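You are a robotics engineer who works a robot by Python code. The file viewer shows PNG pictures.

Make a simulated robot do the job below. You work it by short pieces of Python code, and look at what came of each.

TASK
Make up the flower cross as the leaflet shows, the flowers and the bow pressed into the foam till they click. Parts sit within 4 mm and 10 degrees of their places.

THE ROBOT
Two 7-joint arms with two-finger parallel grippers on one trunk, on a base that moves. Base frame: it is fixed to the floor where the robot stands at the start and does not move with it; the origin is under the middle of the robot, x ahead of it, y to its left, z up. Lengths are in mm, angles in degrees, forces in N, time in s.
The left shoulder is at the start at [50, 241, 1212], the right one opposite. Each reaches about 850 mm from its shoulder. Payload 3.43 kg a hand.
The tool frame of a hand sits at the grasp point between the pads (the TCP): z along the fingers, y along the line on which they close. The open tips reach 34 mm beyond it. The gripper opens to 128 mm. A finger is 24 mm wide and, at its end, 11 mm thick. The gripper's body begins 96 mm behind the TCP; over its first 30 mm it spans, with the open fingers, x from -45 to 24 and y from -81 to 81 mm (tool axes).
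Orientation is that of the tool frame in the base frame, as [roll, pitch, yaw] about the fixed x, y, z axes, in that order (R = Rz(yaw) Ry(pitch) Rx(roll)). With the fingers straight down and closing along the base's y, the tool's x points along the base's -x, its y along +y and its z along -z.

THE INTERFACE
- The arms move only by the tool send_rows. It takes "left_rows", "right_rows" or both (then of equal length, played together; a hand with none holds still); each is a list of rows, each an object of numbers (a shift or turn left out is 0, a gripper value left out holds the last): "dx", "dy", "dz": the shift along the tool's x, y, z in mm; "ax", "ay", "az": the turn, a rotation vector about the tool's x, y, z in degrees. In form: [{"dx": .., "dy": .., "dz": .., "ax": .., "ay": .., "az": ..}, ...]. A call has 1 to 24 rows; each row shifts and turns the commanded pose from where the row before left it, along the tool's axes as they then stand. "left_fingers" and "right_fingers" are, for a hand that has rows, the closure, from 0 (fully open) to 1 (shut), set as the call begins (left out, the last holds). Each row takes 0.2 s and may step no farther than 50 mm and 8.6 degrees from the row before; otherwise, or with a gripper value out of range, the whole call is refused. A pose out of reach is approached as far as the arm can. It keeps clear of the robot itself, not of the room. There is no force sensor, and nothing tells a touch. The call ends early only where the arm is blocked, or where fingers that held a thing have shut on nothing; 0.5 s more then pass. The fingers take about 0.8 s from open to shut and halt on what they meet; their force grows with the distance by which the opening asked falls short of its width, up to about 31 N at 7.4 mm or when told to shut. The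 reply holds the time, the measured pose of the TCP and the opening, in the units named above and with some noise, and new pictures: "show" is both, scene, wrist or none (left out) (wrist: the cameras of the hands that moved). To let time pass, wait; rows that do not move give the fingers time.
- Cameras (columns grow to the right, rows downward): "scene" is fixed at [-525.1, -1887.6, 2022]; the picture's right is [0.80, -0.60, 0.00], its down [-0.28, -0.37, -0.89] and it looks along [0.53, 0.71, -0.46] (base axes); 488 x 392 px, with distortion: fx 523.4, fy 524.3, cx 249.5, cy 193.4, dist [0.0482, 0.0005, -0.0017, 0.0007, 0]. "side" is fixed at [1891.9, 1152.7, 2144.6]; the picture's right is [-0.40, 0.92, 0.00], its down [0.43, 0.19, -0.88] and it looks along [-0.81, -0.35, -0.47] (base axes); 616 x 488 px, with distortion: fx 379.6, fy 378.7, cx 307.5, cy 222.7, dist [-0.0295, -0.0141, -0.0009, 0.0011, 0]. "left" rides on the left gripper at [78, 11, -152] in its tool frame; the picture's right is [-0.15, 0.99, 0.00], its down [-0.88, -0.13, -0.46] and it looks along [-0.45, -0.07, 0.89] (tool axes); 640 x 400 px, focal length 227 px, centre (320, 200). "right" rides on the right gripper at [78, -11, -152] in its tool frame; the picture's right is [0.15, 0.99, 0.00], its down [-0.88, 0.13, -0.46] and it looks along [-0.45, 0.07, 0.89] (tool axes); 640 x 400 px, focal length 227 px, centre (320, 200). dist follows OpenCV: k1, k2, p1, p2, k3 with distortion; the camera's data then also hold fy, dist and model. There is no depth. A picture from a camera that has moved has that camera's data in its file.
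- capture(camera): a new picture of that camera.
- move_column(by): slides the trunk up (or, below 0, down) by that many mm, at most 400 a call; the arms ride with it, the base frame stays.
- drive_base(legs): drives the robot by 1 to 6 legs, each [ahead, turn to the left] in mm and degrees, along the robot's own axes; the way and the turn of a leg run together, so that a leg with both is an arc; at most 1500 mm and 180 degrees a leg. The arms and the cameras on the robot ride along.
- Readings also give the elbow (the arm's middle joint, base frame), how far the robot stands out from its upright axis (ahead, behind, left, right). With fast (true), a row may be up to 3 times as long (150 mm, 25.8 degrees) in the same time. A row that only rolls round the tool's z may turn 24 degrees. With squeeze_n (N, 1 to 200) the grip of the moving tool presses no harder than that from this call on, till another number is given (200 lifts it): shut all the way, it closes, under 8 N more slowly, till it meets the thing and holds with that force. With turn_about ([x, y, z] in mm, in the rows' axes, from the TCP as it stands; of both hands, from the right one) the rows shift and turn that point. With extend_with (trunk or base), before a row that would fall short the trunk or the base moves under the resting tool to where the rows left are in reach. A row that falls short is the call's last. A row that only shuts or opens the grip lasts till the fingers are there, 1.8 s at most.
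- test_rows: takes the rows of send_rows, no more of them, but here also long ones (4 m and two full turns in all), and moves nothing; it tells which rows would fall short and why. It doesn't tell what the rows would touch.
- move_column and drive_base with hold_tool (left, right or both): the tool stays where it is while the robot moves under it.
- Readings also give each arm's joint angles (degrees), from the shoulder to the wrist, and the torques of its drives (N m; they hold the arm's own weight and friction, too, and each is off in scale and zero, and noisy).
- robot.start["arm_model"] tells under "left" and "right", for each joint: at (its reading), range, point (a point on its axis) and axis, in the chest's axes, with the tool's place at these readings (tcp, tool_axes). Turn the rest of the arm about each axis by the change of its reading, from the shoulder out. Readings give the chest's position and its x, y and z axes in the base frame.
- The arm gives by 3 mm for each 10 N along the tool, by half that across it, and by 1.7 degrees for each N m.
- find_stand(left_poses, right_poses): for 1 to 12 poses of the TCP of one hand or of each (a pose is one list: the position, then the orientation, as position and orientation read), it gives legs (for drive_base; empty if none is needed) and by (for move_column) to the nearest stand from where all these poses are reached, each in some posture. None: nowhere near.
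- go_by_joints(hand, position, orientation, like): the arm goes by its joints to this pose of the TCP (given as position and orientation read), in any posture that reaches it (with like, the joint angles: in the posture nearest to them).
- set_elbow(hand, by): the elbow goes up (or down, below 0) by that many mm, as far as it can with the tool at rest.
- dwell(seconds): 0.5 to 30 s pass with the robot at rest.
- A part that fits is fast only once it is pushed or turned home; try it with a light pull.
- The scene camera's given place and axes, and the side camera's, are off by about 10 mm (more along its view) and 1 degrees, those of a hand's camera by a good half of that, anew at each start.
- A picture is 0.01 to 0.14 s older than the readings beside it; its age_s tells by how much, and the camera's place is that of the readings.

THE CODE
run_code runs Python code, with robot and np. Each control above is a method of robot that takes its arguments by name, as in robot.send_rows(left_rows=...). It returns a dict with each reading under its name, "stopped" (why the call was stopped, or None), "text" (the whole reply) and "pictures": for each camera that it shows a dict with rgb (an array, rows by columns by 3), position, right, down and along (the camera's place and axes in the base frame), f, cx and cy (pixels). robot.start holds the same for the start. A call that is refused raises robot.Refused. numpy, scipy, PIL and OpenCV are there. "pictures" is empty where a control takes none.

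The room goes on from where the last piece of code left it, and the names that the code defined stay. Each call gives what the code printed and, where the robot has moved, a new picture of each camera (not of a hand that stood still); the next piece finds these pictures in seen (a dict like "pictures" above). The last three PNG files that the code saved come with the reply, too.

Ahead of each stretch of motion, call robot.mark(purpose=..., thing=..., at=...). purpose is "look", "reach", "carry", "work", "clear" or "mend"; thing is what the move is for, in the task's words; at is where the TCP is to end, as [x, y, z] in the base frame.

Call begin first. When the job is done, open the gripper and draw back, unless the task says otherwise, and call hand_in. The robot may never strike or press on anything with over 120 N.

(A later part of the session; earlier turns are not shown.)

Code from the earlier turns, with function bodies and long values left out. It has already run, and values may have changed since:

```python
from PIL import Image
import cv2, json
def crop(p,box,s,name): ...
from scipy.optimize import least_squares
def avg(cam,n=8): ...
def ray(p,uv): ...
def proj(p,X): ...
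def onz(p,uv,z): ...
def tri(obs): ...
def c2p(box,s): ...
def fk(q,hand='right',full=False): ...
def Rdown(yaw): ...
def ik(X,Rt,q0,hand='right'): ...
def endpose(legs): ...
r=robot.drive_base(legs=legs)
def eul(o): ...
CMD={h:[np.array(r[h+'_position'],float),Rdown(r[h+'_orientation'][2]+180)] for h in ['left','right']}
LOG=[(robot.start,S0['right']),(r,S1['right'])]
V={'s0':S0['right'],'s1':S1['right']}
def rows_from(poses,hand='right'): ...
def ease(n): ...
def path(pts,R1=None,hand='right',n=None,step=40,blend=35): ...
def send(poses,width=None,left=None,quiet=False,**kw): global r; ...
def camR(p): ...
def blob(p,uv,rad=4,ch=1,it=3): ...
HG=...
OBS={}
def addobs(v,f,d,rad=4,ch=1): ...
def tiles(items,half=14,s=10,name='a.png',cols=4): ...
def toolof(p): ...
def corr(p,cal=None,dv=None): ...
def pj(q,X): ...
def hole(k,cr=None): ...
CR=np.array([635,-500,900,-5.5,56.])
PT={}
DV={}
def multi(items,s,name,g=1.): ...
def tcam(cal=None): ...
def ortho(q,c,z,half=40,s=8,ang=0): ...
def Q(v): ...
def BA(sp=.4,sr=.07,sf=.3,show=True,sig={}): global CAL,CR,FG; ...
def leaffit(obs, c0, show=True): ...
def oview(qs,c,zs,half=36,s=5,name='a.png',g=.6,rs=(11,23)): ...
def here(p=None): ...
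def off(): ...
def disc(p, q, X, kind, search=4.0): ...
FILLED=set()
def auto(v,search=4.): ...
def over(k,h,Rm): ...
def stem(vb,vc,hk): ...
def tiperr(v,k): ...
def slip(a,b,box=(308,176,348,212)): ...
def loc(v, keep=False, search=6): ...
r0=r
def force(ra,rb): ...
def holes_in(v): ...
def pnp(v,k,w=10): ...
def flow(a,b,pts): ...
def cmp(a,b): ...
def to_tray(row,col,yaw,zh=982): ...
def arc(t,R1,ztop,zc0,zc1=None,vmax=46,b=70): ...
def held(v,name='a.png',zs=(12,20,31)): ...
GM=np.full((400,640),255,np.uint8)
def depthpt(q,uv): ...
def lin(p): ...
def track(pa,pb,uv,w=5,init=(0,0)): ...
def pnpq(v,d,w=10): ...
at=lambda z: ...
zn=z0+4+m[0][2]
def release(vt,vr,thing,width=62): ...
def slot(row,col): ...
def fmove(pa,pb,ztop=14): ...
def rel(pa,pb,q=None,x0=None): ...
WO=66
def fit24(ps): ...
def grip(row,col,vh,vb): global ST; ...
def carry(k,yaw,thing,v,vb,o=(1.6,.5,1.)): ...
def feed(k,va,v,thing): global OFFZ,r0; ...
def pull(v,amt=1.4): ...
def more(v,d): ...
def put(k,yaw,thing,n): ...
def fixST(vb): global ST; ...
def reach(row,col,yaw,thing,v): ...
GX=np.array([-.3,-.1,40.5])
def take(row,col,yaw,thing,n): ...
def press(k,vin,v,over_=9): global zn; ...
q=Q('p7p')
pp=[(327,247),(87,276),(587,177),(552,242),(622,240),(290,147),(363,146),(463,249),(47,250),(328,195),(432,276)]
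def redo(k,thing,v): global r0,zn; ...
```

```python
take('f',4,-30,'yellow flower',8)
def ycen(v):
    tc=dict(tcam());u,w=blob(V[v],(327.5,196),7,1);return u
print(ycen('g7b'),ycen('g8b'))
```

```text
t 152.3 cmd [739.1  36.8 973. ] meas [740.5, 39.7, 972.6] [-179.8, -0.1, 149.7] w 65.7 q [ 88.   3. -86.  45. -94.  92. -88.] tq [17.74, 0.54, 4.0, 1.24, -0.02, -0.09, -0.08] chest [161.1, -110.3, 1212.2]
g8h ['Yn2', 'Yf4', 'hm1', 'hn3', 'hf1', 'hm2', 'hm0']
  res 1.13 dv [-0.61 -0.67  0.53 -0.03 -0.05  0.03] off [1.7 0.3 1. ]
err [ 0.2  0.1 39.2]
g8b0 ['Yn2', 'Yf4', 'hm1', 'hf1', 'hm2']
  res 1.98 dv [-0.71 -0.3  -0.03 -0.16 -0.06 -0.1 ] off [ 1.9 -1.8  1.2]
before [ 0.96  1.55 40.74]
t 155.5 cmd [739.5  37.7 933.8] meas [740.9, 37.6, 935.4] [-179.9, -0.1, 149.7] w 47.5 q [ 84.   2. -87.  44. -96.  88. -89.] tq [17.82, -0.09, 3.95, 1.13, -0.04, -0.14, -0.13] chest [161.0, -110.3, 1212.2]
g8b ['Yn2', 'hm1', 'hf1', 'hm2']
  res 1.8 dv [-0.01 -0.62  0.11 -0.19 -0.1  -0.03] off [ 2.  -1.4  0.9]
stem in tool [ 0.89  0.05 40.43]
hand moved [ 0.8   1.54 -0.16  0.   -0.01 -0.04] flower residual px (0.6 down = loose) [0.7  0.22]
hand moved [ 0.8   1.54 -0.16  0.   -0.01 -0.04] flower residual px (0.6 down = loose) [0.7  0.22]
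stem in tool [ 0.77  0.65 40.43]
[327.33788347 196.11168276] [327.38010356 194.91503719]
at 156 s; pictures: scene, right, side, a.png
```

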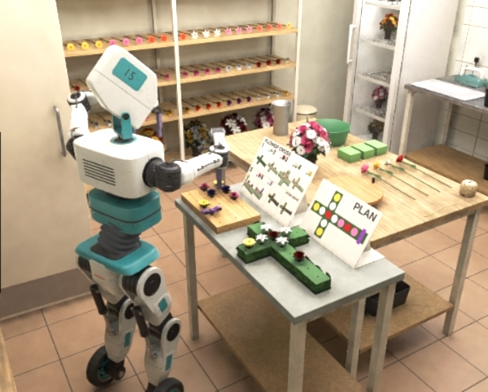

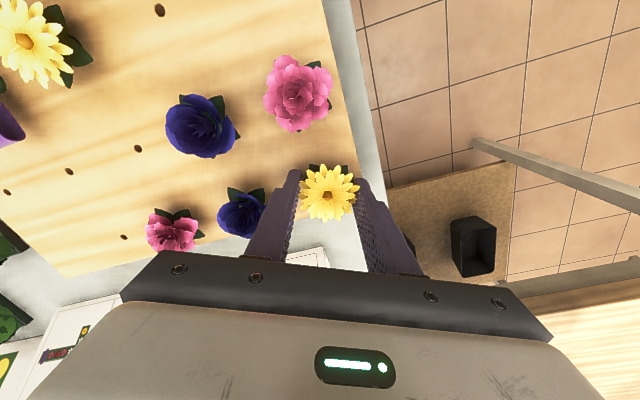

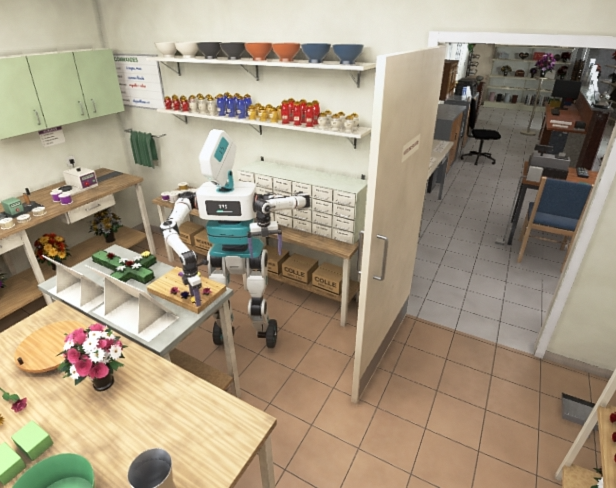

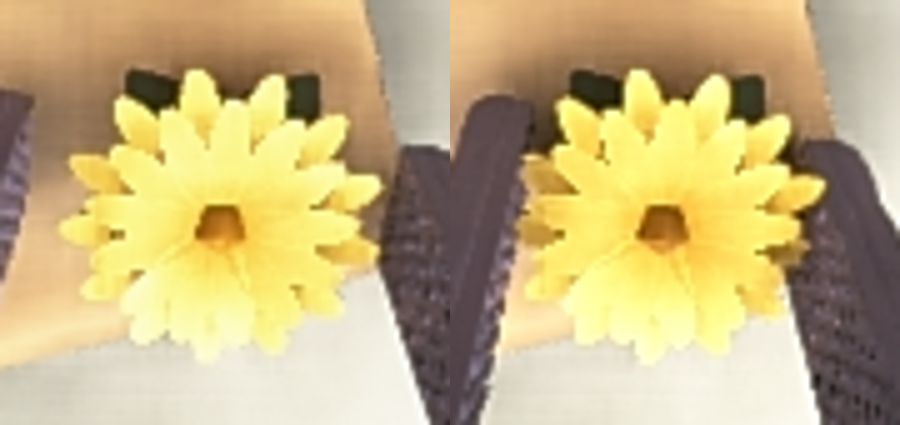

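```python
ST=np.array([.55,-.25,40.4]);pull.__defaults__=(1.0,)
def press(k,vin,v,over_=9):
    global zn
    e=tiperr(vin,k);X,Rm=CMD['right'];oz=(OFFZ+Q(vin)['X'][2]-X[2]+1.5)/3;z0=Q(vin)['X'][2]-(e[2]+28)-oz;at=lambda z:(np.array([X[0]-.5*e[0],X[1]-.5*e[1],z]),Rm)
    send([at(z0+d) for d in (14,8,3,-2,-6.5,-over_,-over_)],quiet=True)
    q=loc(v+'p');F=force(r0,r);s=slip(vin,v+'p');print('pressed',(tiperr(v+'p',k)+[0,0,28]).round(2),'F',F,'slip',s)
    zn=q['X'][2]-oz;print('neutral',round(zn,2),'by force',round(z0-over_+F[2]/2.05,2))
    if F[2]<13 or abs(tiperr(v+'p',k)[2]+28)>1.6 or np.abs(s[0]).max()>.7:return False
    ok=pull(v)
    if ok and force(r0,r)[2]>-.5:ok=more(v,.7)
    return ok
put('f2',-30,'yellow flower',8)
```

```text
t 159.7 cmd [ 758.  -522.8  978. ] meas [759.6, -522.9, 977.6] [-179.8, -0.1, 149.7] w 47.5 q [  82.   78.  -80.   73.  -92.   92. -136.] tq [9.58, 1.92, 5.56, 0.59, 0.06, -0.2, -0.19] chest [161.1, -110.4, 1212.2]
p8a ['b2', 'b5']
  res 0.1 dv [-0.56  0.55  0.26 -0.04  0.03  0.01] off [ 1.7 -0.5  0.5]
tip err [ 0.06 -1.3   7.2 ] slip (array([0., 0.]), 0.93)
p8b ['b2']
  res 0.01 dv [-0.33 -0.01  0.08 -0.    0.01 -0.01] off [ 1.6 -1.   2.1]
fed [-0.14 -0.7  -7.42] give 1.58 slip (array([0., 0.]), 1.0) F [-0.2  0.2  0.4]
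p8p ['b2']
  res 0.01 dv [-0.24  0.01  0.05 -0.    0.01 -0.01] off [ 1.2 -1.  11.3]
pressed [-0.56 -0.65  0.96] F [-3.8 -2.  17. ] slip (array([0., 0.]), 0.99)
neutral 942.86 by force 941.19
pulled: moved (array([ 0.06, -0.06,  0.  ,  0.06,  0.08,  0.05]), 167, 0.05) F [-2.  -0.3 -2.6] w 47.5
HOLDS True
width 66.3
hand moved [ 1.66  0.45  1.01  0.3  -0.31  0.03] flower residual px (0.6 down = loose) [-0.02  0.12]
at 165 s; pictures: scene, right, side
```

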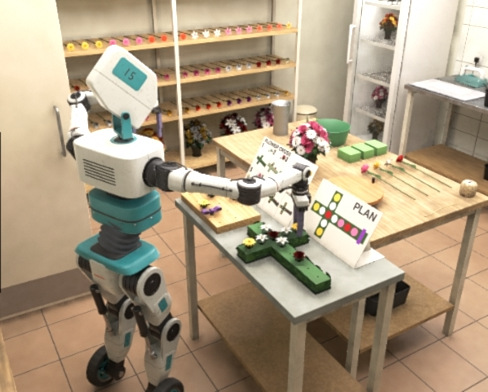

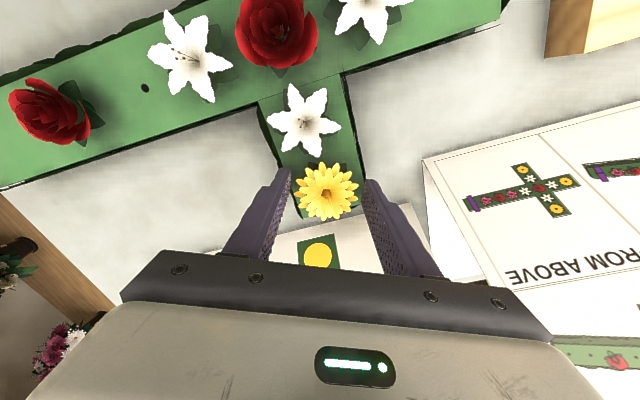

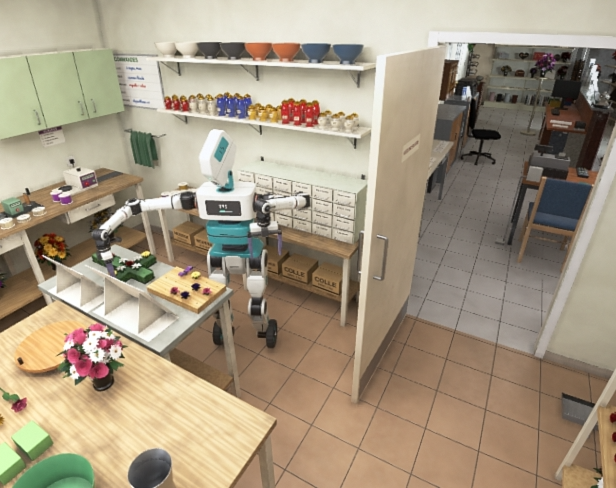

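```python
def loc(v,keep=False,search=6):
    V[v]=avg('right',4);DV.pop(v,None)
    x,_=fk(r['right_joint angles']);x=np.array(r['chest axes']).T@x+r['chest position']
    m=(np.array(r['right_position'])+[.9,-1.1,.4]+x+[.7,-.9,-.5]-2*toolof(V[v])[0])/3+BIAS
    DV[v]=np.r_[m,0,0,0];auto(v,search)
    ks=[k for vv,k in OBS if vv==v]
    if ks:
        W=np.array([hole(k) if k in HG else PT[k] for k in ks]);U=np.array([OBS[(v,k)] for k in ks]);sg=np.array([.6 if k[0]=='Y' else .2 for k in ks])[:,None]
        s=least_squares(lambda d:np.r_[np.ravel((pj(corr(V[v],dv=d),W)-U)/sg),(d[:3]-m)/.6,d[3:]/.09],DV[v],loss='soft_l1',f_scale=2);DV[v]=s.x
        print('  res',np.abs(pj(Q(v),W)-U).max().round(2),'dv',(s.x-np.r_[m,0,0,0]).round(2),end=' ')
    if not keep:
        for k in ks:OBS.pop((v,k))
    print('off',(Q(v)['X']-CMD['right'][0]).round(1));return Q(v)
BIAS=np.array([.3,.75,.4])
take('n',2,-66,'yellow flower',9);print(ycen('g7b'),ycen('g9b'))
```

```text
t 168.6 cmd [569.7 -98.4 973. ] meas [571.7, -96.7, 973.1] [-179.7, 0.2, 114.1] w 66.3 q [ 86.  37. -86. 115. -92.  93. -17.] tq [12.55, 0.75, 5.53, 0.93, -0.13, -0.25, -0.13] chest [160.9, -109.8, 1212.9]
g9h ['Yn2', 'hm1', 'hn3', 'hn4', 'hf4']
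  res 0.21 dv [ 0.08 -0.36  0.64 -0.04  0.07 -0.12] off [3.3 0.9 1.3]
err [ 1.8  0.6 39.5]
g9b0 ['Yn2', 'hn3', 'hn4', 'hf4']
  res 0.49 dv [ 0.42  0.16  0.31  0.02  0.1  -0.11] off [2.5 0.2 1.4]
before [ 0.08  0.48 40.6 ]
t 171.1 cmd [568.3 -98.9 933.5] meas [569.7, -98.3, 934.6] [180.0, 0.1, 114.1] w 47.5 q [ 82.  37. -89. 115. -98.  89. -17.] tq [12.61, 0.72, 5.57, 1.12, -0.02, -0.15, -0.13] chest [160.9, -109.9, 1212.9]
g9b ['hn3', 'hn4', 'hf4']
  res 0.25 dv [-0.32 -0.06  0.19  0.    0.07 -0.05] off [2.7 0.4 0.7]
stem in tool [-0.2   0.15 39.91]
hand moved [ 0.07  0.29 -0.68  0.16 -0.14 -0.01] flower residual px (0.6 down = loose) [-0.11  0.57]
hand moved [ 0.07  0.29 -0.68  0.16 -0.14 -0.01] flower residual px (0.6 down = loose) [-0.11  0.57]
stem in tool [-0.73  0.14 39.91]
[327.33788347 196.11168276] [327.52411776 196.31649666]
at 171 s; pictures: scene, right, side, a.png
```

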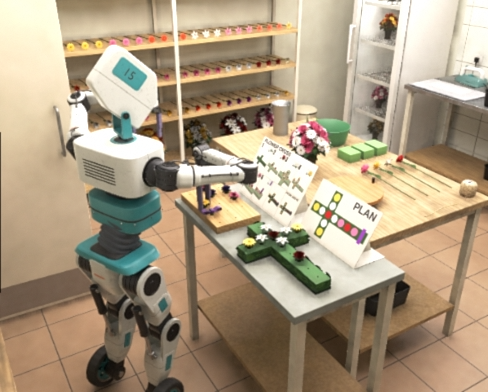

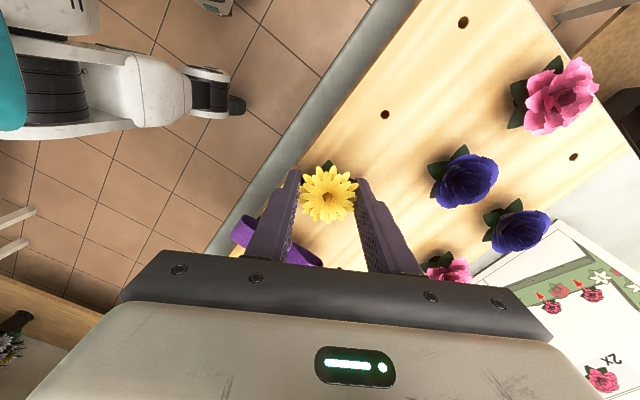

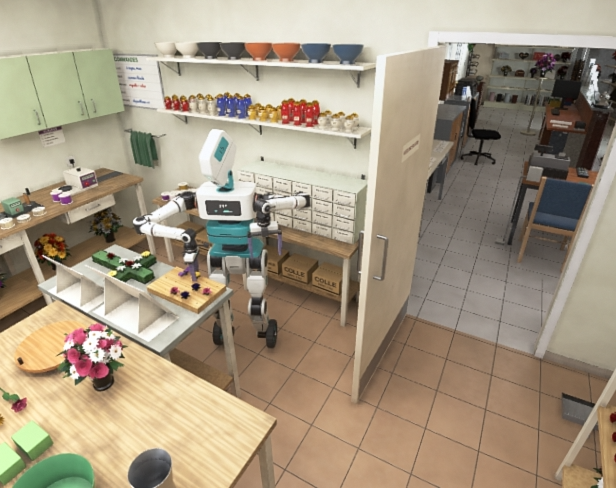

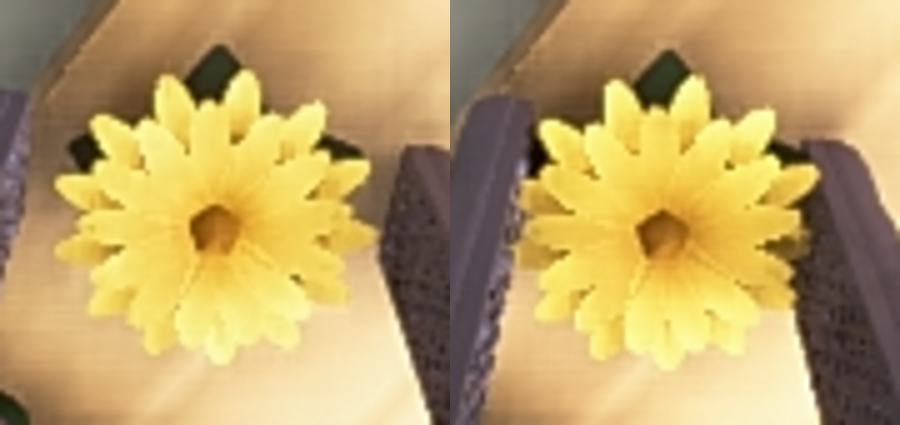

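```python
ST=np.array([-.6,-.1,40.1]);carry.__defaults__=((2.6,.9,.8),);put('t2',-66,'yellow flower',9)
```

```text
t 174.2 cmd [ 652.4 -395.7  978.2] meas [654.6, -395.2, 980.1] [180.0, 0.2, 114.1] w 47.5 q [ 82.  86. -81. 112. -90.  91. -68.] tq [7.54, 1.19, 5.59, 0.46, -0.09, -0.23, -0.09] chest [161.3, -109.2, 1212.6]
p9a ['hm0']
  res 0.06 dv [-0.57 -0.38 -0.16 -0.02  0.02  0.03] off [ 2.1 -0.2  2.5]
tip err [-0.41 -1.38  9.66] slip (array([0., 0.]), 0.98)
p9b ['hm0']
  res 0.01 dv [-0.14  0.13  0.02  0.    0.    0.01] off [2.3 0.8 1.5]
fed [-0.18  0.55 -9.92] give -0.92 slip (array([0., 0.]), 0.99) F [-1.2 -1.   0.1]
p9p ['hm0']
  res 0.04 dv [-0.46  0.56  0.12  0.02  0.01  0.02] off [ 1.9  0.4 10.6]
pressed [-0.56 -0.17 -0.24] F [-3.8 -1.3 17.2] slip (array([0., 0.]), 0.99)
neutral 940.89 by force 940.52
pulled: moved (array([ 0.04, -0.03, -0.01,  0.02,  0.06,  0.03]), 107, 0.02) F [-1.7  1.  -1.1] w 47.3
HOLDS True
width 66.3
hand moved [ 1.89  0.14  0.2   0.37 -0.3  -0.  ] flower residual px (0.6 down = loose) [0.06 0.19]
at 179 s; pictures: scene, right, side
```

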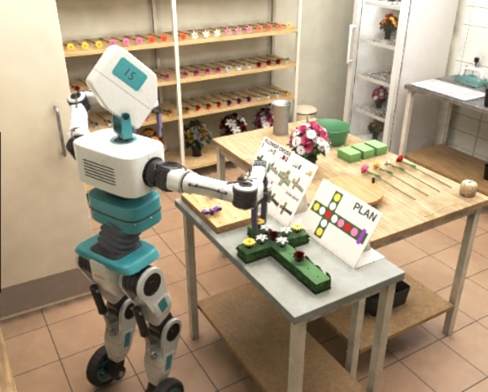

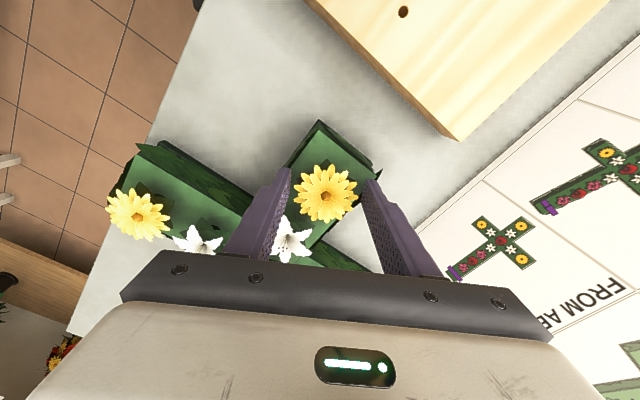

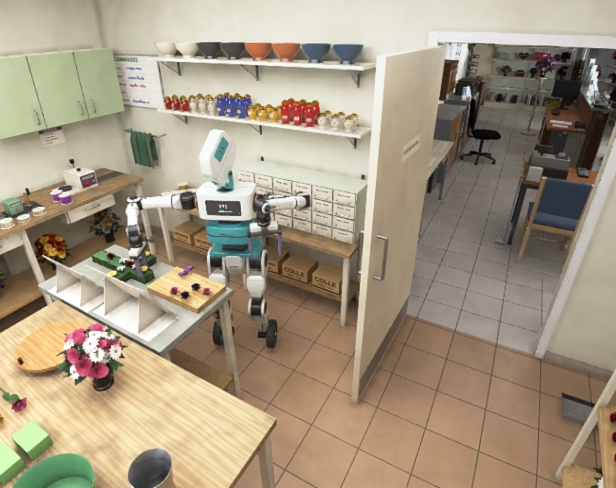

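```python
a_=np.radians(CR[3]);Mx=np.array([[np.cos(a_),np.sin(a_)],[-np.sin(a_),np.cos(a_)]]);lx=lambda X:np.r_[Mx@(X[:2]-CR[:2]),X[2]].round(1)
print(lx(onz(Q('p6p'),(440,207),858)),lx(onz(Q('p5p'),(541,168),858)))
for obs in [[('p6p',(533,183)),('p8p',(523,170)),('p9p',(483,224))],[('p6p',(583,215)),('p8p',(557,210)),('p9p',(523,260))],[('p6p',(566,301)),('p8p',(515,279))]]:
    X,e=tri([(Q(v),u) for v,u in obs]);print(lx(X),e)
X,e=tri([(Q('p2p'),(557,224)),(Q('p5p'),(478,265)),(Q('p2a'),(515,229))]);print(lx(X),e)
X,e=tri([(Q('p2p'),(599,319)),(Q('p2a'),(535,307))]);print(lx(X),e)
X,e=tri([(Q('p5p'),(595,314)),(Q('p2a'),(620,333))]);print(lx(X),e)
```

```text
[142.8 103.2 858. ] [190.3  85.9 858. ]
[159.3 178.2 897.1] [1.1, 0.8, 0.6]
[180.8 177.6 935.6] [0.3, 0.4, 0.2]
[199.4 118.1 975.1] [1.3, 1.3]
[208.8 -34.5 896. ] [0.4, 0.7, 1.0]
[249.4 -74.3 965.1] [0.5, 0.5]
[381.5   5.1 930.8] [22.8, 22.8]
at 179 s; pictures: none, as the robot has not moved
```

```python
def depthpt(q,uv):
    a=np.radians(CR[3]);M=np.array([[np.cos(a),np.sin(a)],[-np.sin(a),np.cos(a)]]);l=lambda X:M@(X[:2]-CR[:2])
    o,v=ray(q,uv)
    if v[2]>-.1:return None
    X=onz(q,uv,930)
    if any(np.hypot(*(X-hole(k))[:2])<29 for k in FILLED):return X
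    X=onz(q,uv,CR[2]);x,y=l(X)
    if (abs(x)<40 and -328<y<155) or (abs(y)<40 and abs(x)<155):return X
    X=onz(q,uv,894.3);x,y=l(X)
    if -148<x<78 and 215<y<590:return X
    x0=l(o)[0];vx=(M@v[:2])[0]
    for xb,sl,ya,yb in [(140,.53,100,570),(188,.56,-270,90)]:
        t=(xb+(o[2]-857)*sl-x0)/(vx-sl*v[2]);X=o+v*t
        if t>0 and X[2]>854 and ya<l(X)[1]<yb:return X
    X=onz(q,uv,857);x,y=l(X)
    if -172<x<430 and -400<y<615:return X
    return onz(q,uv,0)
ALL=set(FILLED)
for a,b,fl_ in [('p2x','p2r','c'),('p1i','p1r',''),('q2d','q2r','c'),('m1g','m1r','b3'),('p3t','p3r','c b3'),('p4t','p4r','c b3 n1'),('p5t','p5r','c b3 n1 f1'),('p6t','p6r','c b3 n1 f1 b1'),('p7t','p7r','c b3 n1 f1 b1 t1'),('p8t','p8r','c b3 n1 f1 b1 t1 n2'),('p9t','p9r','c b3 n1 f1 b1 t1 n2 f2')]:
    FILLED=set(fl_.split());print(a,b,end=' ');fmove(V[a],V[b])
FILLED=ALL
```

```text
p2x p2r hand moved [0.4  1.26 2.48 0.06 0.4  0.09] flower residual px (0.6 down = loose) [-0.1   0.59]
p1i p1r hand moved [ 0.63  0.59  3.71  0.05 -0.07 -0.04] flower residual px (0.6 down = loose) [-0.08  0.46]
q2d q2r hand moved [-1.   -1.29  1.08 -0.05 -0.01 -0.07] flower residual px (0.6 down = loose) [ 0.05 -0.07]
m1g m1r hand moved [ 0.15  0.01  1.19  0.02 -0.07 -0.01] flower residual px (0.6 down = loose) [-0.   -0.08]
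p3t p3r hand moved [-0.54  1.93  1.11  0.02  0.01  0.05] flower residual px (0.6 down = loose) [-0.16 -0.02]
p4t p4r hand moved [-0.91  0.94  1.12  0.01  0.    0.02] flower residual px (0.6 down = loose) [-0.03  0.07]
p5t p5r hand moved [ 0.94 -0.9   1.08 -0.03 -0.07 -0.02] flower residual px (0.6 down = loose) [-0.01 -0.01]
p6t p6r hand moved [-0.67 -0.28  0.02  0.12  0.45  0.1 ] flower residual px (0.6 down = loose) [-0.11 -0.16]
p7t p7r hand moved [ 0.79 -0.66  0.15 -0.02 -0.02 -0.02] flower residual px (0.6 down = loose) [ 0.06 -0.09]
p8t p8r hand moved [ 1.64  0.51  0.93  0.29 -0.29  0.04] flower residual px (0.6 down = loose) [0.03 0.04]
p9t p9r hand moved [ 1.85  0.2   0.15  0.37 -0.29  0.01] flower residual px (0.6 down = loose) [0.06 0.09]
at 179 s; pictures: none, as the robot has not moved
```

```python
BIAS=np.array([.1,.7,.4])
take('f',2,-75,'pink flower',10)
```

```text
t 181.9 cmd [ 724.3 -114.3  973. ] meas [725.0, -113.2, 973.2] [-179.8, 0.0, 105.1] w 66.3 q [ 86.  34. -85.  82. -94.  93. -38.] tq [15.61, 0.91, 5.81, 1.16, -0.1, -0.22, -0.08] chest [161.4, -108.9, 1212.6]
g10h ['hm1', 'hn0', 'hf1', 'hm2', 'hm0', 'hf4', 'hn2']
  res 0.24 dv [ 0.65 -1.42  1.32 -0.12 -0.04 -0.03] off [ 3. -0.  2.]
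err [ 1.6 -0.2 40.2]
g10b0 ['hm1', 'hn0', 'hf1', 'hm2', 'hn2']
  res 0.2 dv [-0.16 -0.45  1.58 -0.05 -0.   -0.06] off [ 2.1 -0.7  2.8]
before [ 0.23  0.63 41.31]
t 184.4 cmd [ 723.  -114.2  932.8] meas [724.6, -114.6, 933.4] [-179.8, -0.1, 105.1] w 48.7 q [ 82.  34. -86.  82. -96.  89. -38.] tq [15.71, 0.63, 5.87, 1.08, -0.02, -0.15, -0.14] chest [161.3, -108.9, 1212.6]
g10b ['hm1', 'hn0', 'hm2', 'hn2']
  res 0.27 dv [-0.09 -0.37  0.76 -0.05 -0.01  0.02] off [ 2.5 -0.9  2. ]
stem in tool [ 0.52  0.26 40.49]
hand moved [ 0.42 -0.49 -1.03 -0.01 -0.06  0.04] flower residual px (0.6 down = loose) [-0.48 -0.16]
hand moved [ 0.42 -0.49 -1.03 -0.01 -0.06  0.04] flower residual px (0.6 down = loose) [-0.48 -0.16]
stem in tool [ 0.61 -0.16 40.49]
at 184 s; pictures: scene, right, side, a.png
```

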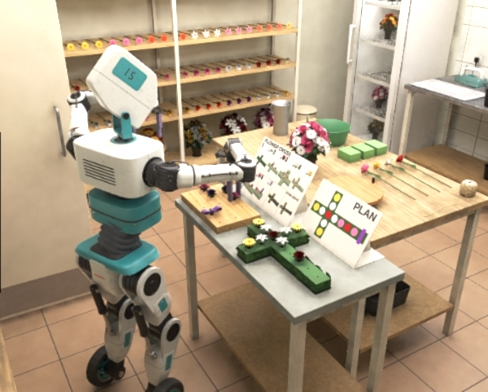

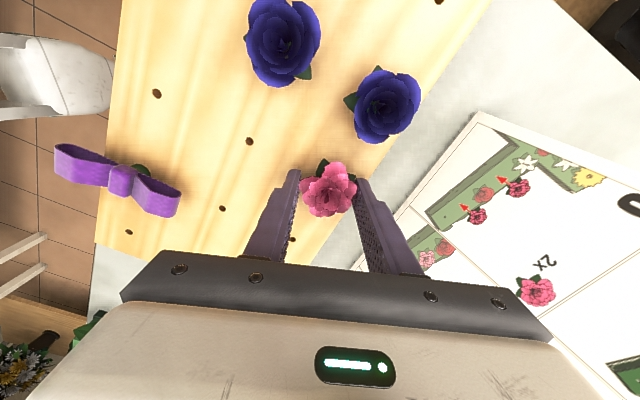

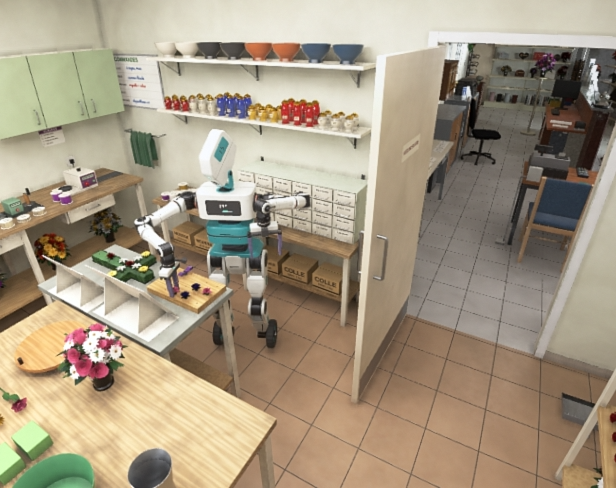

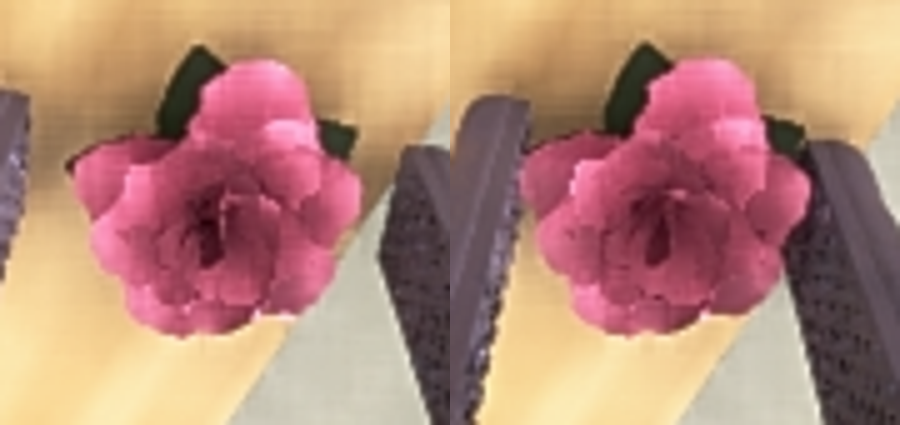

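```python
carry.__defaults__=((2.0,.6,1.0),);put('b4',-75,'pink flower',10)
```

```text
t 189.1 cmd [ 619.1 -742.5  978.3] meas [622.1, -743.2, 978.7] [-179.8, -0.1, 105.1] w 48.7 q [  85.  102.  -86.   64.  -89.   90. -124.] tq [2.82, 2.25, 5.02, 0.53, -0.13, -0.19, -0.09] chest [161.3, -109.2, 1210.9]
p10a ['b2']
  res 0.04 dv [ 0.56 -0.22  0.06 -0.   -0.02 -0.02] off [ 4.8 -0.6  1. ]
tip err [ 2.73 -1.4   7.95] slip (array([ 0.2, -0.2]), 0.92)
p10a2 ['b2', 'b5']
  res 0.07 dv [ 0.64 -0.18 -0.19  0.   -0.02 -0.04] off [ 3.9 -0.1  1.8]
tip err [-0.45  0.34  4.81]
p10b ['b2', 'b5']
  res 0.08 dv [ 0.24  0.35  0.37  0.02 -0.01 -0.04] off [ 3.5 -0.1  1.3]
fed [-0.46 -0.03 -9.5 ] give -0.5 slip (array([0., 0.]), 1.0) F [ 0.4  0.1 -0.6]
p10p ['b2', 'b5']
  res 0.06 dv [-0.03 -0.03 -0.28  0.01 -0.   -0.02] off [ 3.5 -0.6 10.7]
pressed [ 0.01 -0.38  0.15] F [-0.8 -2.4 18.9] slip (array([0., 0.]), 0.99)
neutral 941.99 by force 942.06
pulled: moved (array([ 0.01,  0.03,  0.04, -0.03,  0.09,  0.01]), 90, 0.07) F [ 0.7 -2.7 -1. ] w 48.7
HOLDS True
width 66.4
hand moved [-0.12  1.86  1.19 -0.    0.    0.05] flower residual px (0.6 down = loose) [-0.03  0.04]
at 195 s; pictures: scene, right, side
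```

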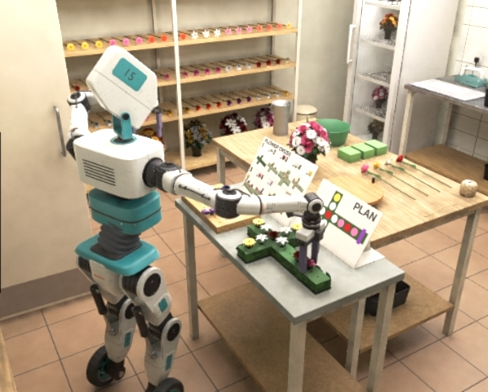

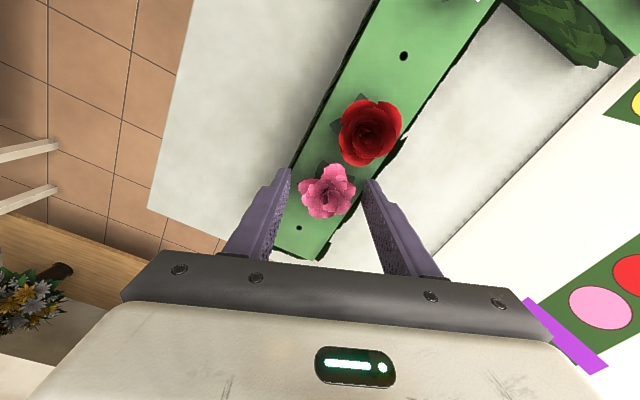

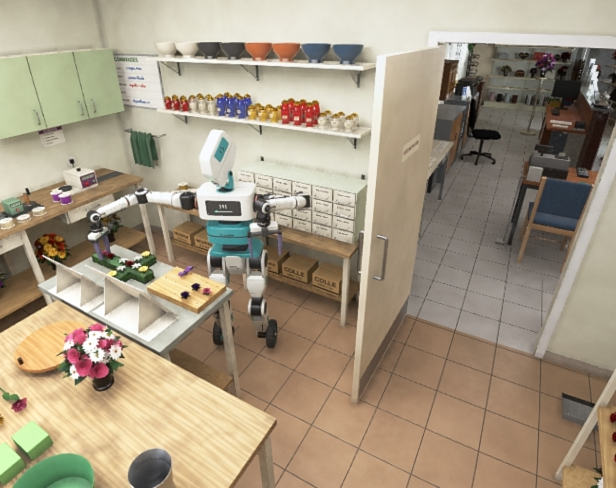

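```python
def reach(row,col,yaw,thing,v):
    Rm=Rdown(yaw);g=slot(row,col)-Rm@GX;t=g-[2.6,0,0];t[2]=973
    robot.mark(purpose='reach',thing=thing,at=[float(a) for a in g.round()])
    ps=fit24(arc(t,Rm,1005,980,vmax=49.8));print(len(ps),[round(p[0][2]) for p in ps],max(np.linalg.norm([a['dx'],a['dy'],a['dz']]) for a in rows_from(ps)))
    tt=robot.test_rows(right_rows=rows_from(ps))['text'];assert tt.startswith('every'),tt
    send(ps,width=WO)
    q=loc(v,keep=True);print('err',(q['X']+q['Rt']@GX-slot(row,col)).round(1))
take('m',4,-75,'pink flower',11);print(slip('g10b','g11b'))
```

```text
23 [953, 973, 997, 1004, 1005, 1005, 1005, 1005, 1005, 1005, 1005, 1005, 1005, 1005, 1005, 1005, 1005, 1005, 1001, 992, 980, 973, 973] 49.20230158713823
t 199.7 cmd [660.9  44.9 973. ] meas [661.6, 45.2, 972.5] [180.0, 0.2, 105.2] w 66.4 q [ 88.   9. -88.  70. -92.  91. -25.] tq [16.3, 0.58, 5.53, 0.92, -0.08, -0.21, -0.14] chest [161.2, -109.0, 1212.5]
g11h ['hn3', 'hn4', 'hn2']
  res 0.08 dv [ 0.37 -0.37  0.37 -0.03  0.    0.03] off [1.8 0.5 1. ]
err [-0.8  0.3 39.2]
g11b0 ['hn3', 'hn4']
  res 0.11 dv [ 0.29 -0.15  0.1  -0.   -0.    0.04] off [3.1 1.4 1.9]
before [-0.96 -1.49 41.4 ]
t 202.6 cmd [660.5  44.4 933.8] meas [661.9, 45.7, 934.4] [179.9, 0.1, 105.2] w 48.5 q [ 85.   9. -90.  69. -94.  88. -26.] tq [16.48, -0.25, 5.44, 0.88, -0.05, -0.13, -0.12] chest [161.2, -108.9, 1212.5]
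g11b ['hn3', 'hn4']
  res 0.05 dv [ 0.26 -0.45  0.14 -0.01  0.   -0.  ] off [2.4 0.9 1.5]
stem in tool [-0.75  0.27 40.98]
hand moved [-1.35 -0.54  0.05  0.04 -0.01 -0.01] flower residual px (0.6 down = loose) [-0.01  0.25]
hand moved [-1.35 -0.54  0.05  0.04 -0.01 -0.01] flower residual px (0.6 down = loose) [-0.01  0.25]
stem in tool [-0.97  0.3  40.98]
(array([-0.2,  1.4]), 0.94)
at 203 s; pictures: scene, right, side, a.png
```

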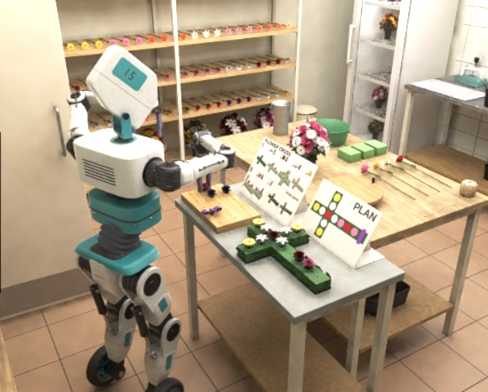

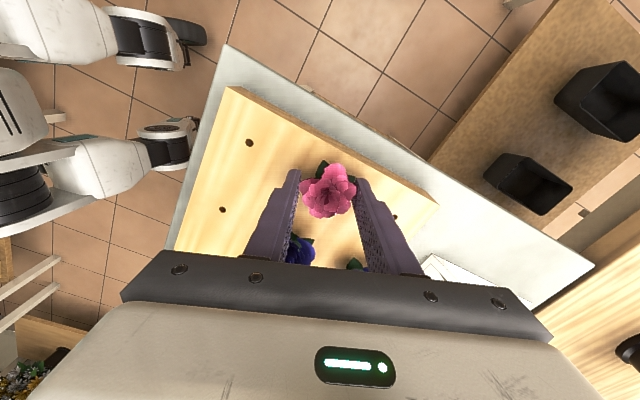

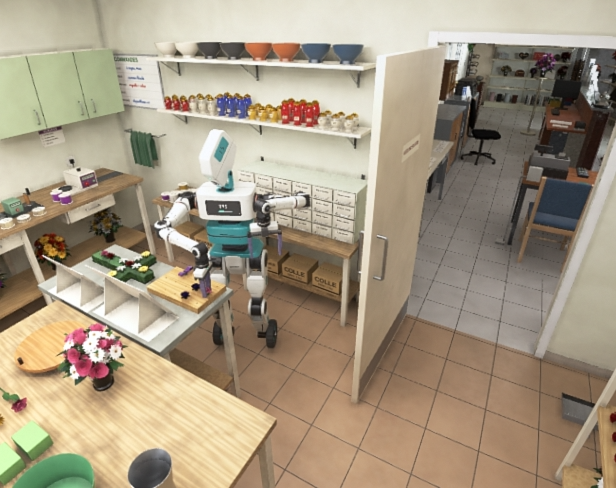

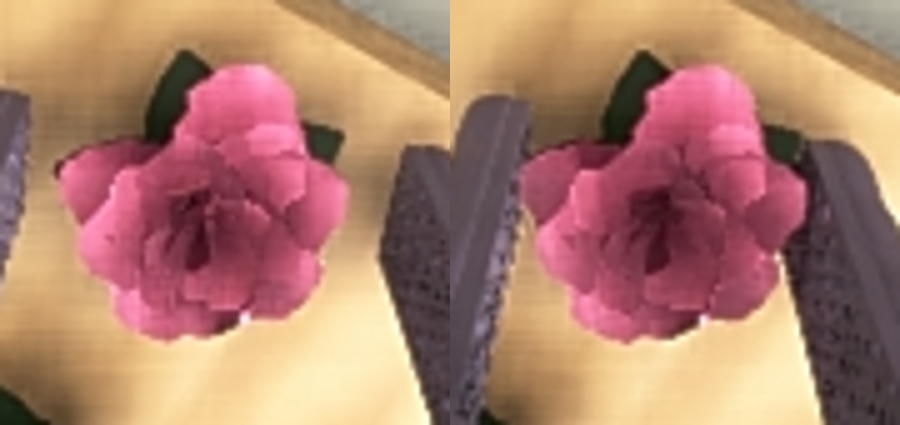

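```python
ST=np.array([-.9,-.1,41.]);BIAS=np.array([.4,.6,.4]);carry.__defaults__=((3.4,.3,1.2),);put('b2',-75,'pink flower',11)
```

```text
t 207.3 cmd [ 628.7 -625.5  978.7] meas [628.8, -625.5, 979.0] [179.9, 0.1, 105.2] w 48.5 q [  86.  105.  -87.   91.  -89.   90. -101.] tq [3.79, 0.75, 6.19, 0.13, -0.04, -0.07, -0.1] chest [161.0, -109.7, 1210.0]
p11a []
off [ 1.9 -0.1  0.4]
tip err [-1.36 -0.68  7.21] slip (array([ 0.2, -0.2]), 0.93)
p11b []
off [2.8 0.1 1. ]
fed [ 0.41  0.15 -8.39] give 0.61 slip (array([0., 0.]), 1.0) F [-0.5 -0.3  1. ]
p11p []
off [ 1.9 -0.4 10.4]
pressed [-0.4  -0.47  0.39] F [-2.5 -4.1 16.7] slip (array([0., 0.]), 0.99)
neutral 943.27 by force 942.03
pulled: moved (array([ 0.01, -0.01, -0.04,  0.  ,  0.05,  0.03]), 170, 0.06) F [ 0.8 -3.5 -3.3] w 48.5
HOLDS True
width 66.6
hand moved [0.04 1.81 2.24 0.28 0.32 0.03] flower residual px (0.6 down = loose) [0.08 0.11]
at 212 s; pictures: scene, right, side
```

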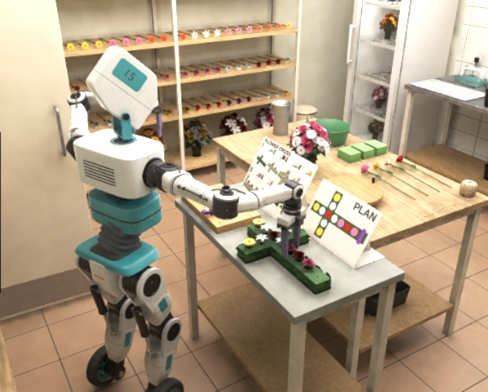

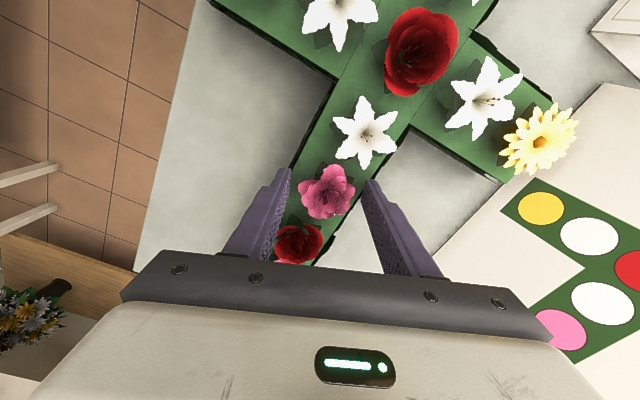

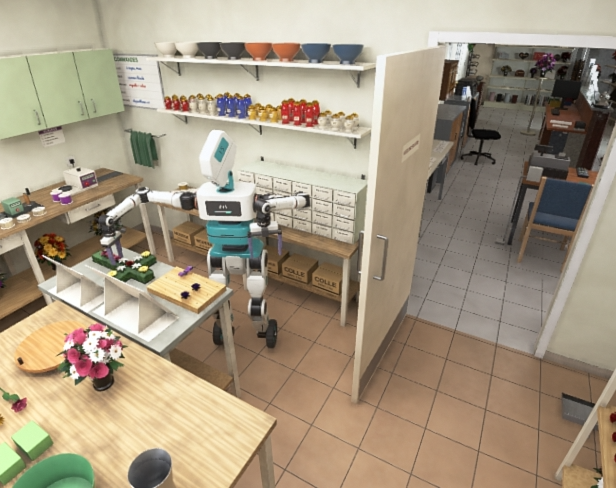

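```python
tc=tcam()
for u in [(274.5,170.3),(267,185.7),(258.7,186),(249.5,199)]:
    o,v=ray(tc,u);print((o+v*(11-o[0])/v[0]).round(1))
multi([(V['g10b'],(45,120,195,240)),(V['g5b'],(135,140,265,260))],5,'a.png',.8)
multi([(V['g7b'],(395,0,495,165)),(V['g3b'],(375,115,475,280))],6,'b.png',.8)
oview([Q('g1c'),Q('g7h'),Q('g10h')],slot('n',1),[912,920,928],half=56,s=3,name='c.png',g=.8,rs=(13,))
```

```text
[ 11.  -46.3  24.6]
[ 11.  -45.5  -8. ]
[ 11.  -50.9 -10.2]
[ 11.  -51.5 -30.8]
at 212 s; pictures: a.png, b.png, c.png
```

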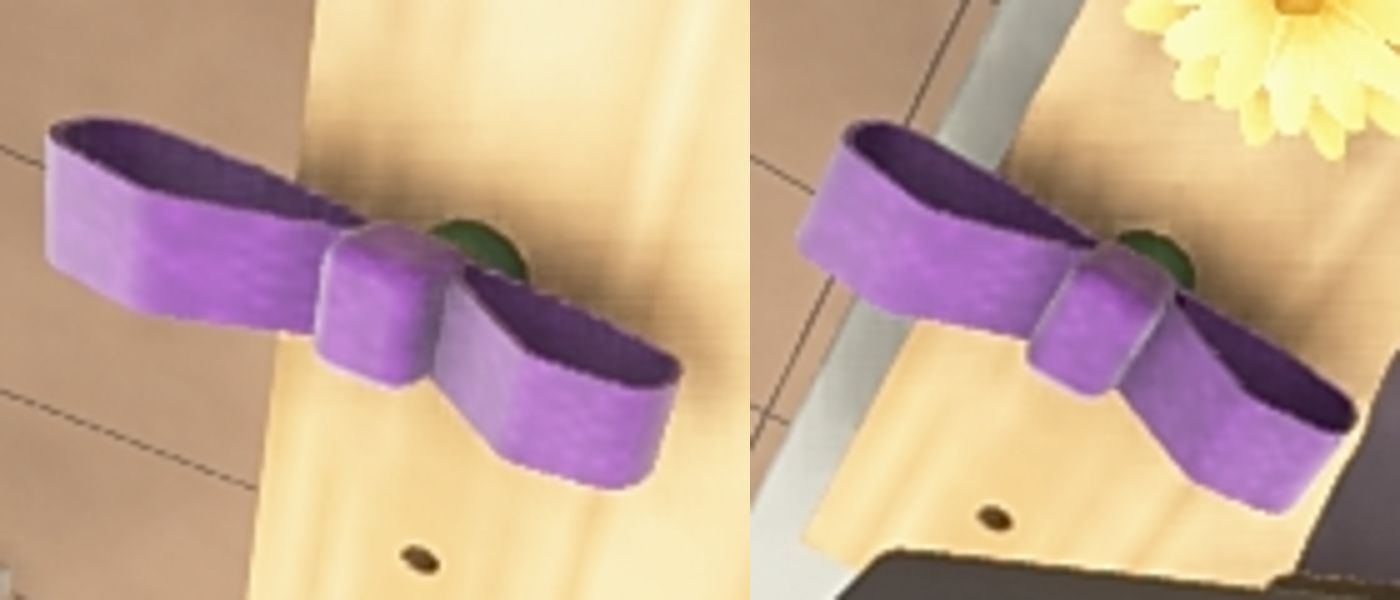

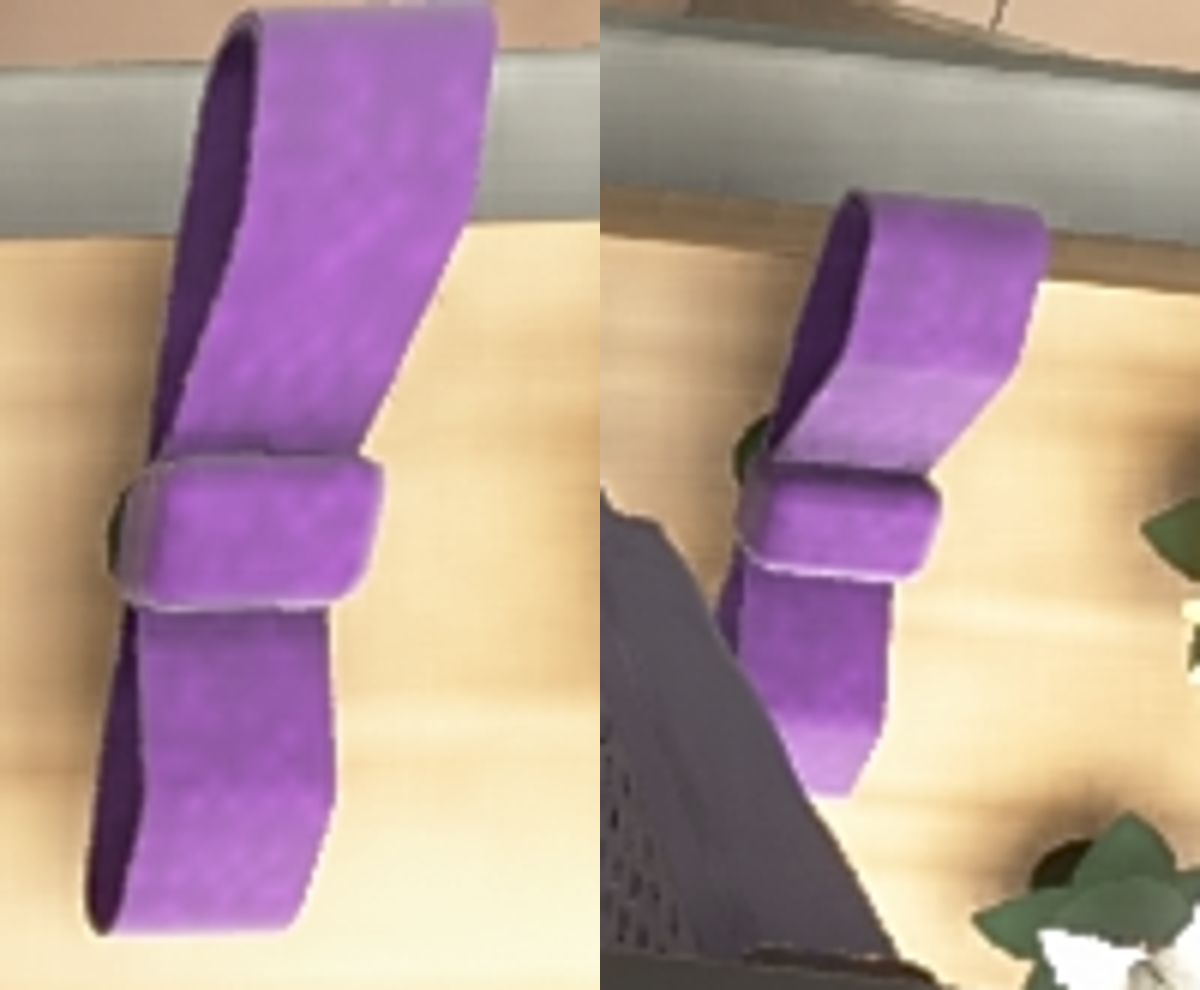

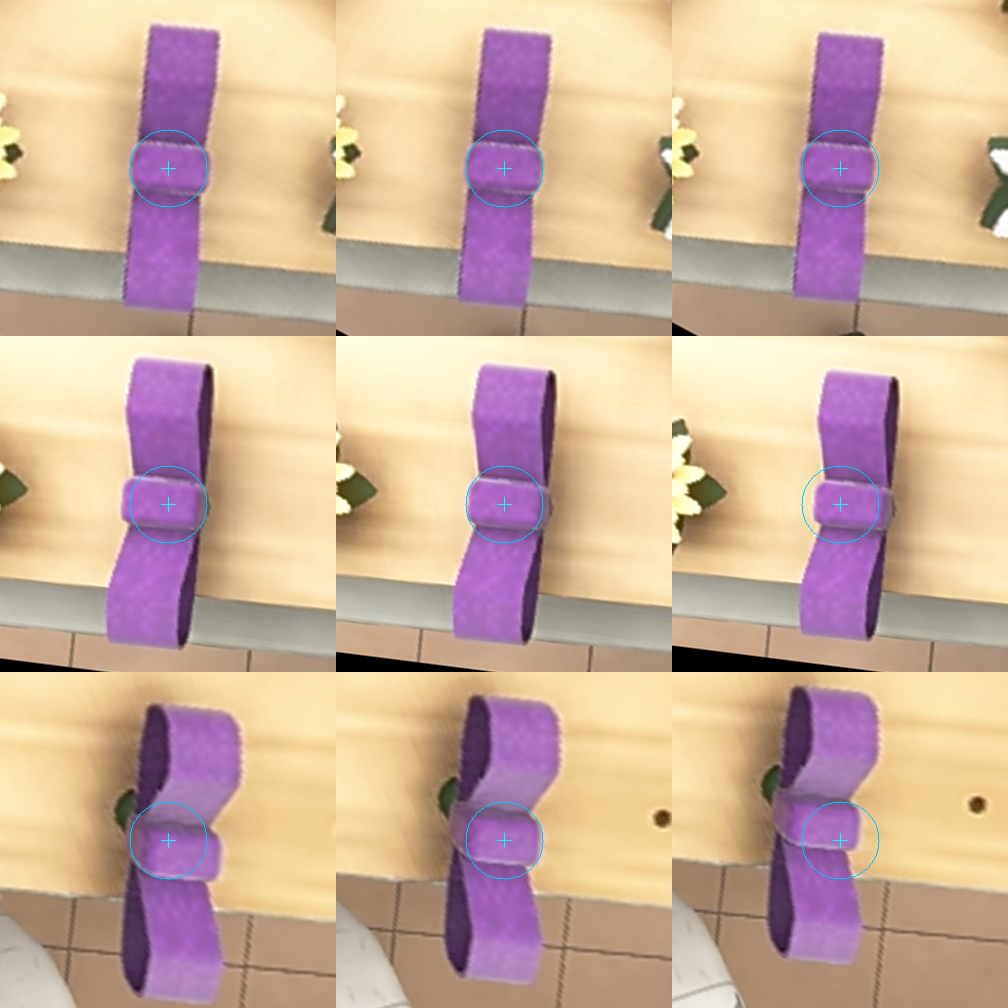

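```python
BIAS=np.array([0,0,.4]);reach('n',1,-185.7,'bow','g12h')
oview([Q('g12h')],slot('n',1),[912,920,928],half=56,s=3,name='c.png',g=.8,rs=(13,))
```

```text
20 [954, 972, 996, 1004, 1005, 1005, 1005, 1005, 1005, 1005, 1005, 1005, 1005, 1005, 1005, 1001, 992, 980, 973, 973] 32.46168943217289
t 216.4 cmd [ 561.3 -174.5  973. ] meas [563.0, -172.3, 973.1] [179.9, 0.3, -5.6] w 66.6 q [ 87.  52. -88. 126. -91.  91.  98.] tq [10.66, 1.02, 5.01, 0.97, -0.15, -0.21, -0.14] chest [160.9, -110.4, 1212.2]
g12h ['hm1', 'hn3', 'hn0', 'hm2', 'hn4', 'hm0', 'hn2', 'hm4']
  res 0.36 dv [ 2.31 -0.77  0.29 -0.06  0.   -0.11] off [4.8 0.2 1.1]
err [ 2.   0.3 39.3]
at 216 s; pictures: scene, right, side, c.png
```

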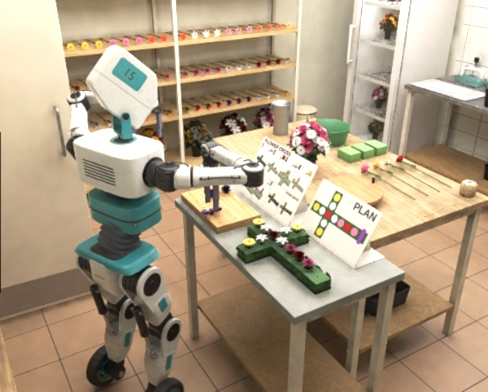

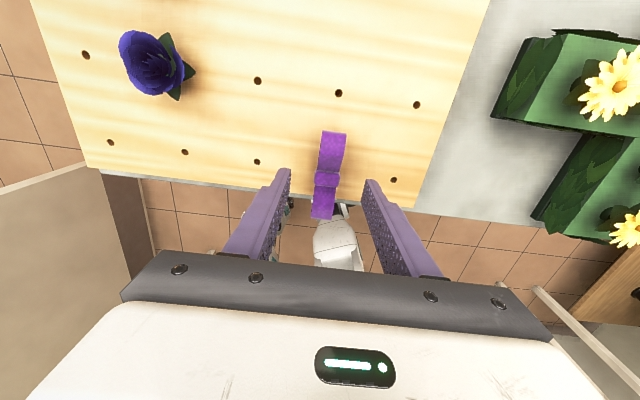

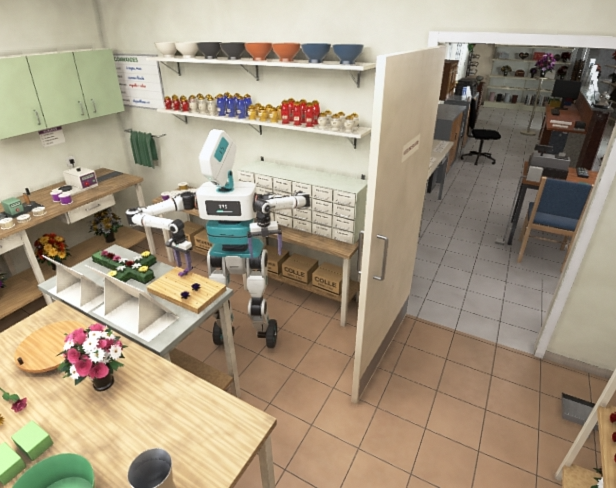

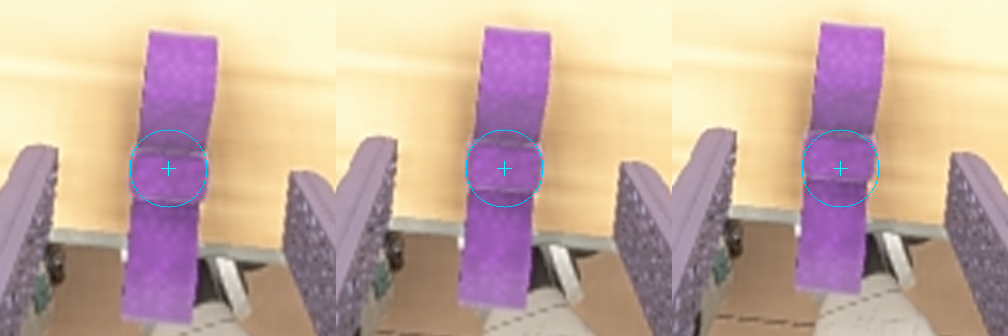

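```python
BIAS=np.array([2.4,-.7,.5])
def grip(row,col,vh,vb,w=None):
    global ST
    q=Q(vh);e=q['X']+q['Rt']@GX-slot(row,col);X,Rm=CMD['right']
    send([(X-[e[0]*a,e[1]*a,e[2]*u],Rm) for a,u in [(.6,.15),(.8,.45),(.8,.75),(.8,.95),(.8,1),(.8,1)]],quiet=True,width=w)
    q=loc(vb+'0');e=q['Rt'].T@(slot(row,col)-q['X']);print('before',e.round(2))
    X,Rm=CMD['right'];dy=e[1]-GX[1]
    if abs(dy)>1.3:send([(X+Rm@[0,dy*.7,0],Rm)]*5,width=0,squeeze_n=31)
    else:send([(X,Rm)],width=0,squeeze_n=31)
    q=loc(vb);ST=q['Rt'].T@(slot(row,col)-q['X']);print('stem in tool',ST.round(2))
    multi([(V[v],(285,130,375,250)) for v in [vb+'0',vb]],5,'a.png',1.)
cv2.rectangle(GM,(300,120),(365,200),0,-1)
grip('n',1,'g12h','g12b',44);fixST('g12b')
ims=[]
for v in ['s1','p3a','p10a2','p2a']:
    im=ortho(Q(v),hole('b5'),CR[2],55,3,CR[3]).copy();cv2.drawMarker(im,(165,165),(0,0,255),0,14,1);ims.append(im)
Image.fromarray(np.hstack(ims)).save('b.png')
```

```text
g12b0 ['hm1', 'hn3', 'hn0', 'hm2', 'hn4', 'hm0', 'hn2', 'hm4']
  res 0.28 dv [-0.69  0.14  0.7   0.03 -0.03 -0.08] off [ 5.9 -1.1  2.2]
before [-2.03 -1.3  41.6 ]
t 218.7 cmd [ 559.7 -174.7  933.7] meas [563.4, -175.0, 934.5] [179.9, 0.2, -5.8] w 25.0 q [ 83.  52. -90. 126. -97.  88.  98.] tq [10.99, 0.83, 5.27, 1.27, -0.08, -0.14, -0.12] chest [160.9, -110.3, 1212.2]
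g12b ['hm1', 'hn3', 'hn0', 'hm2', 'hn4', 'hm0', 'hn2', 'hm4']
  res 0.35 dv [-0.33 -0.13  0.33 -0.    0.02 -0.09] off [ 6.2 -1.4  2. ]
stem in tool [-2.34 -1.6  41.35]
hand moved [ 0.28 -0.37 -0.38 -0.01 -0.02 -0.02] flower residual px (0.6 down = loose) [1.7  0.23]
stem in tool [-2.35 -0.16 41.35]
at 219 s; pictures: scene, right, side, a.png, b.png
```

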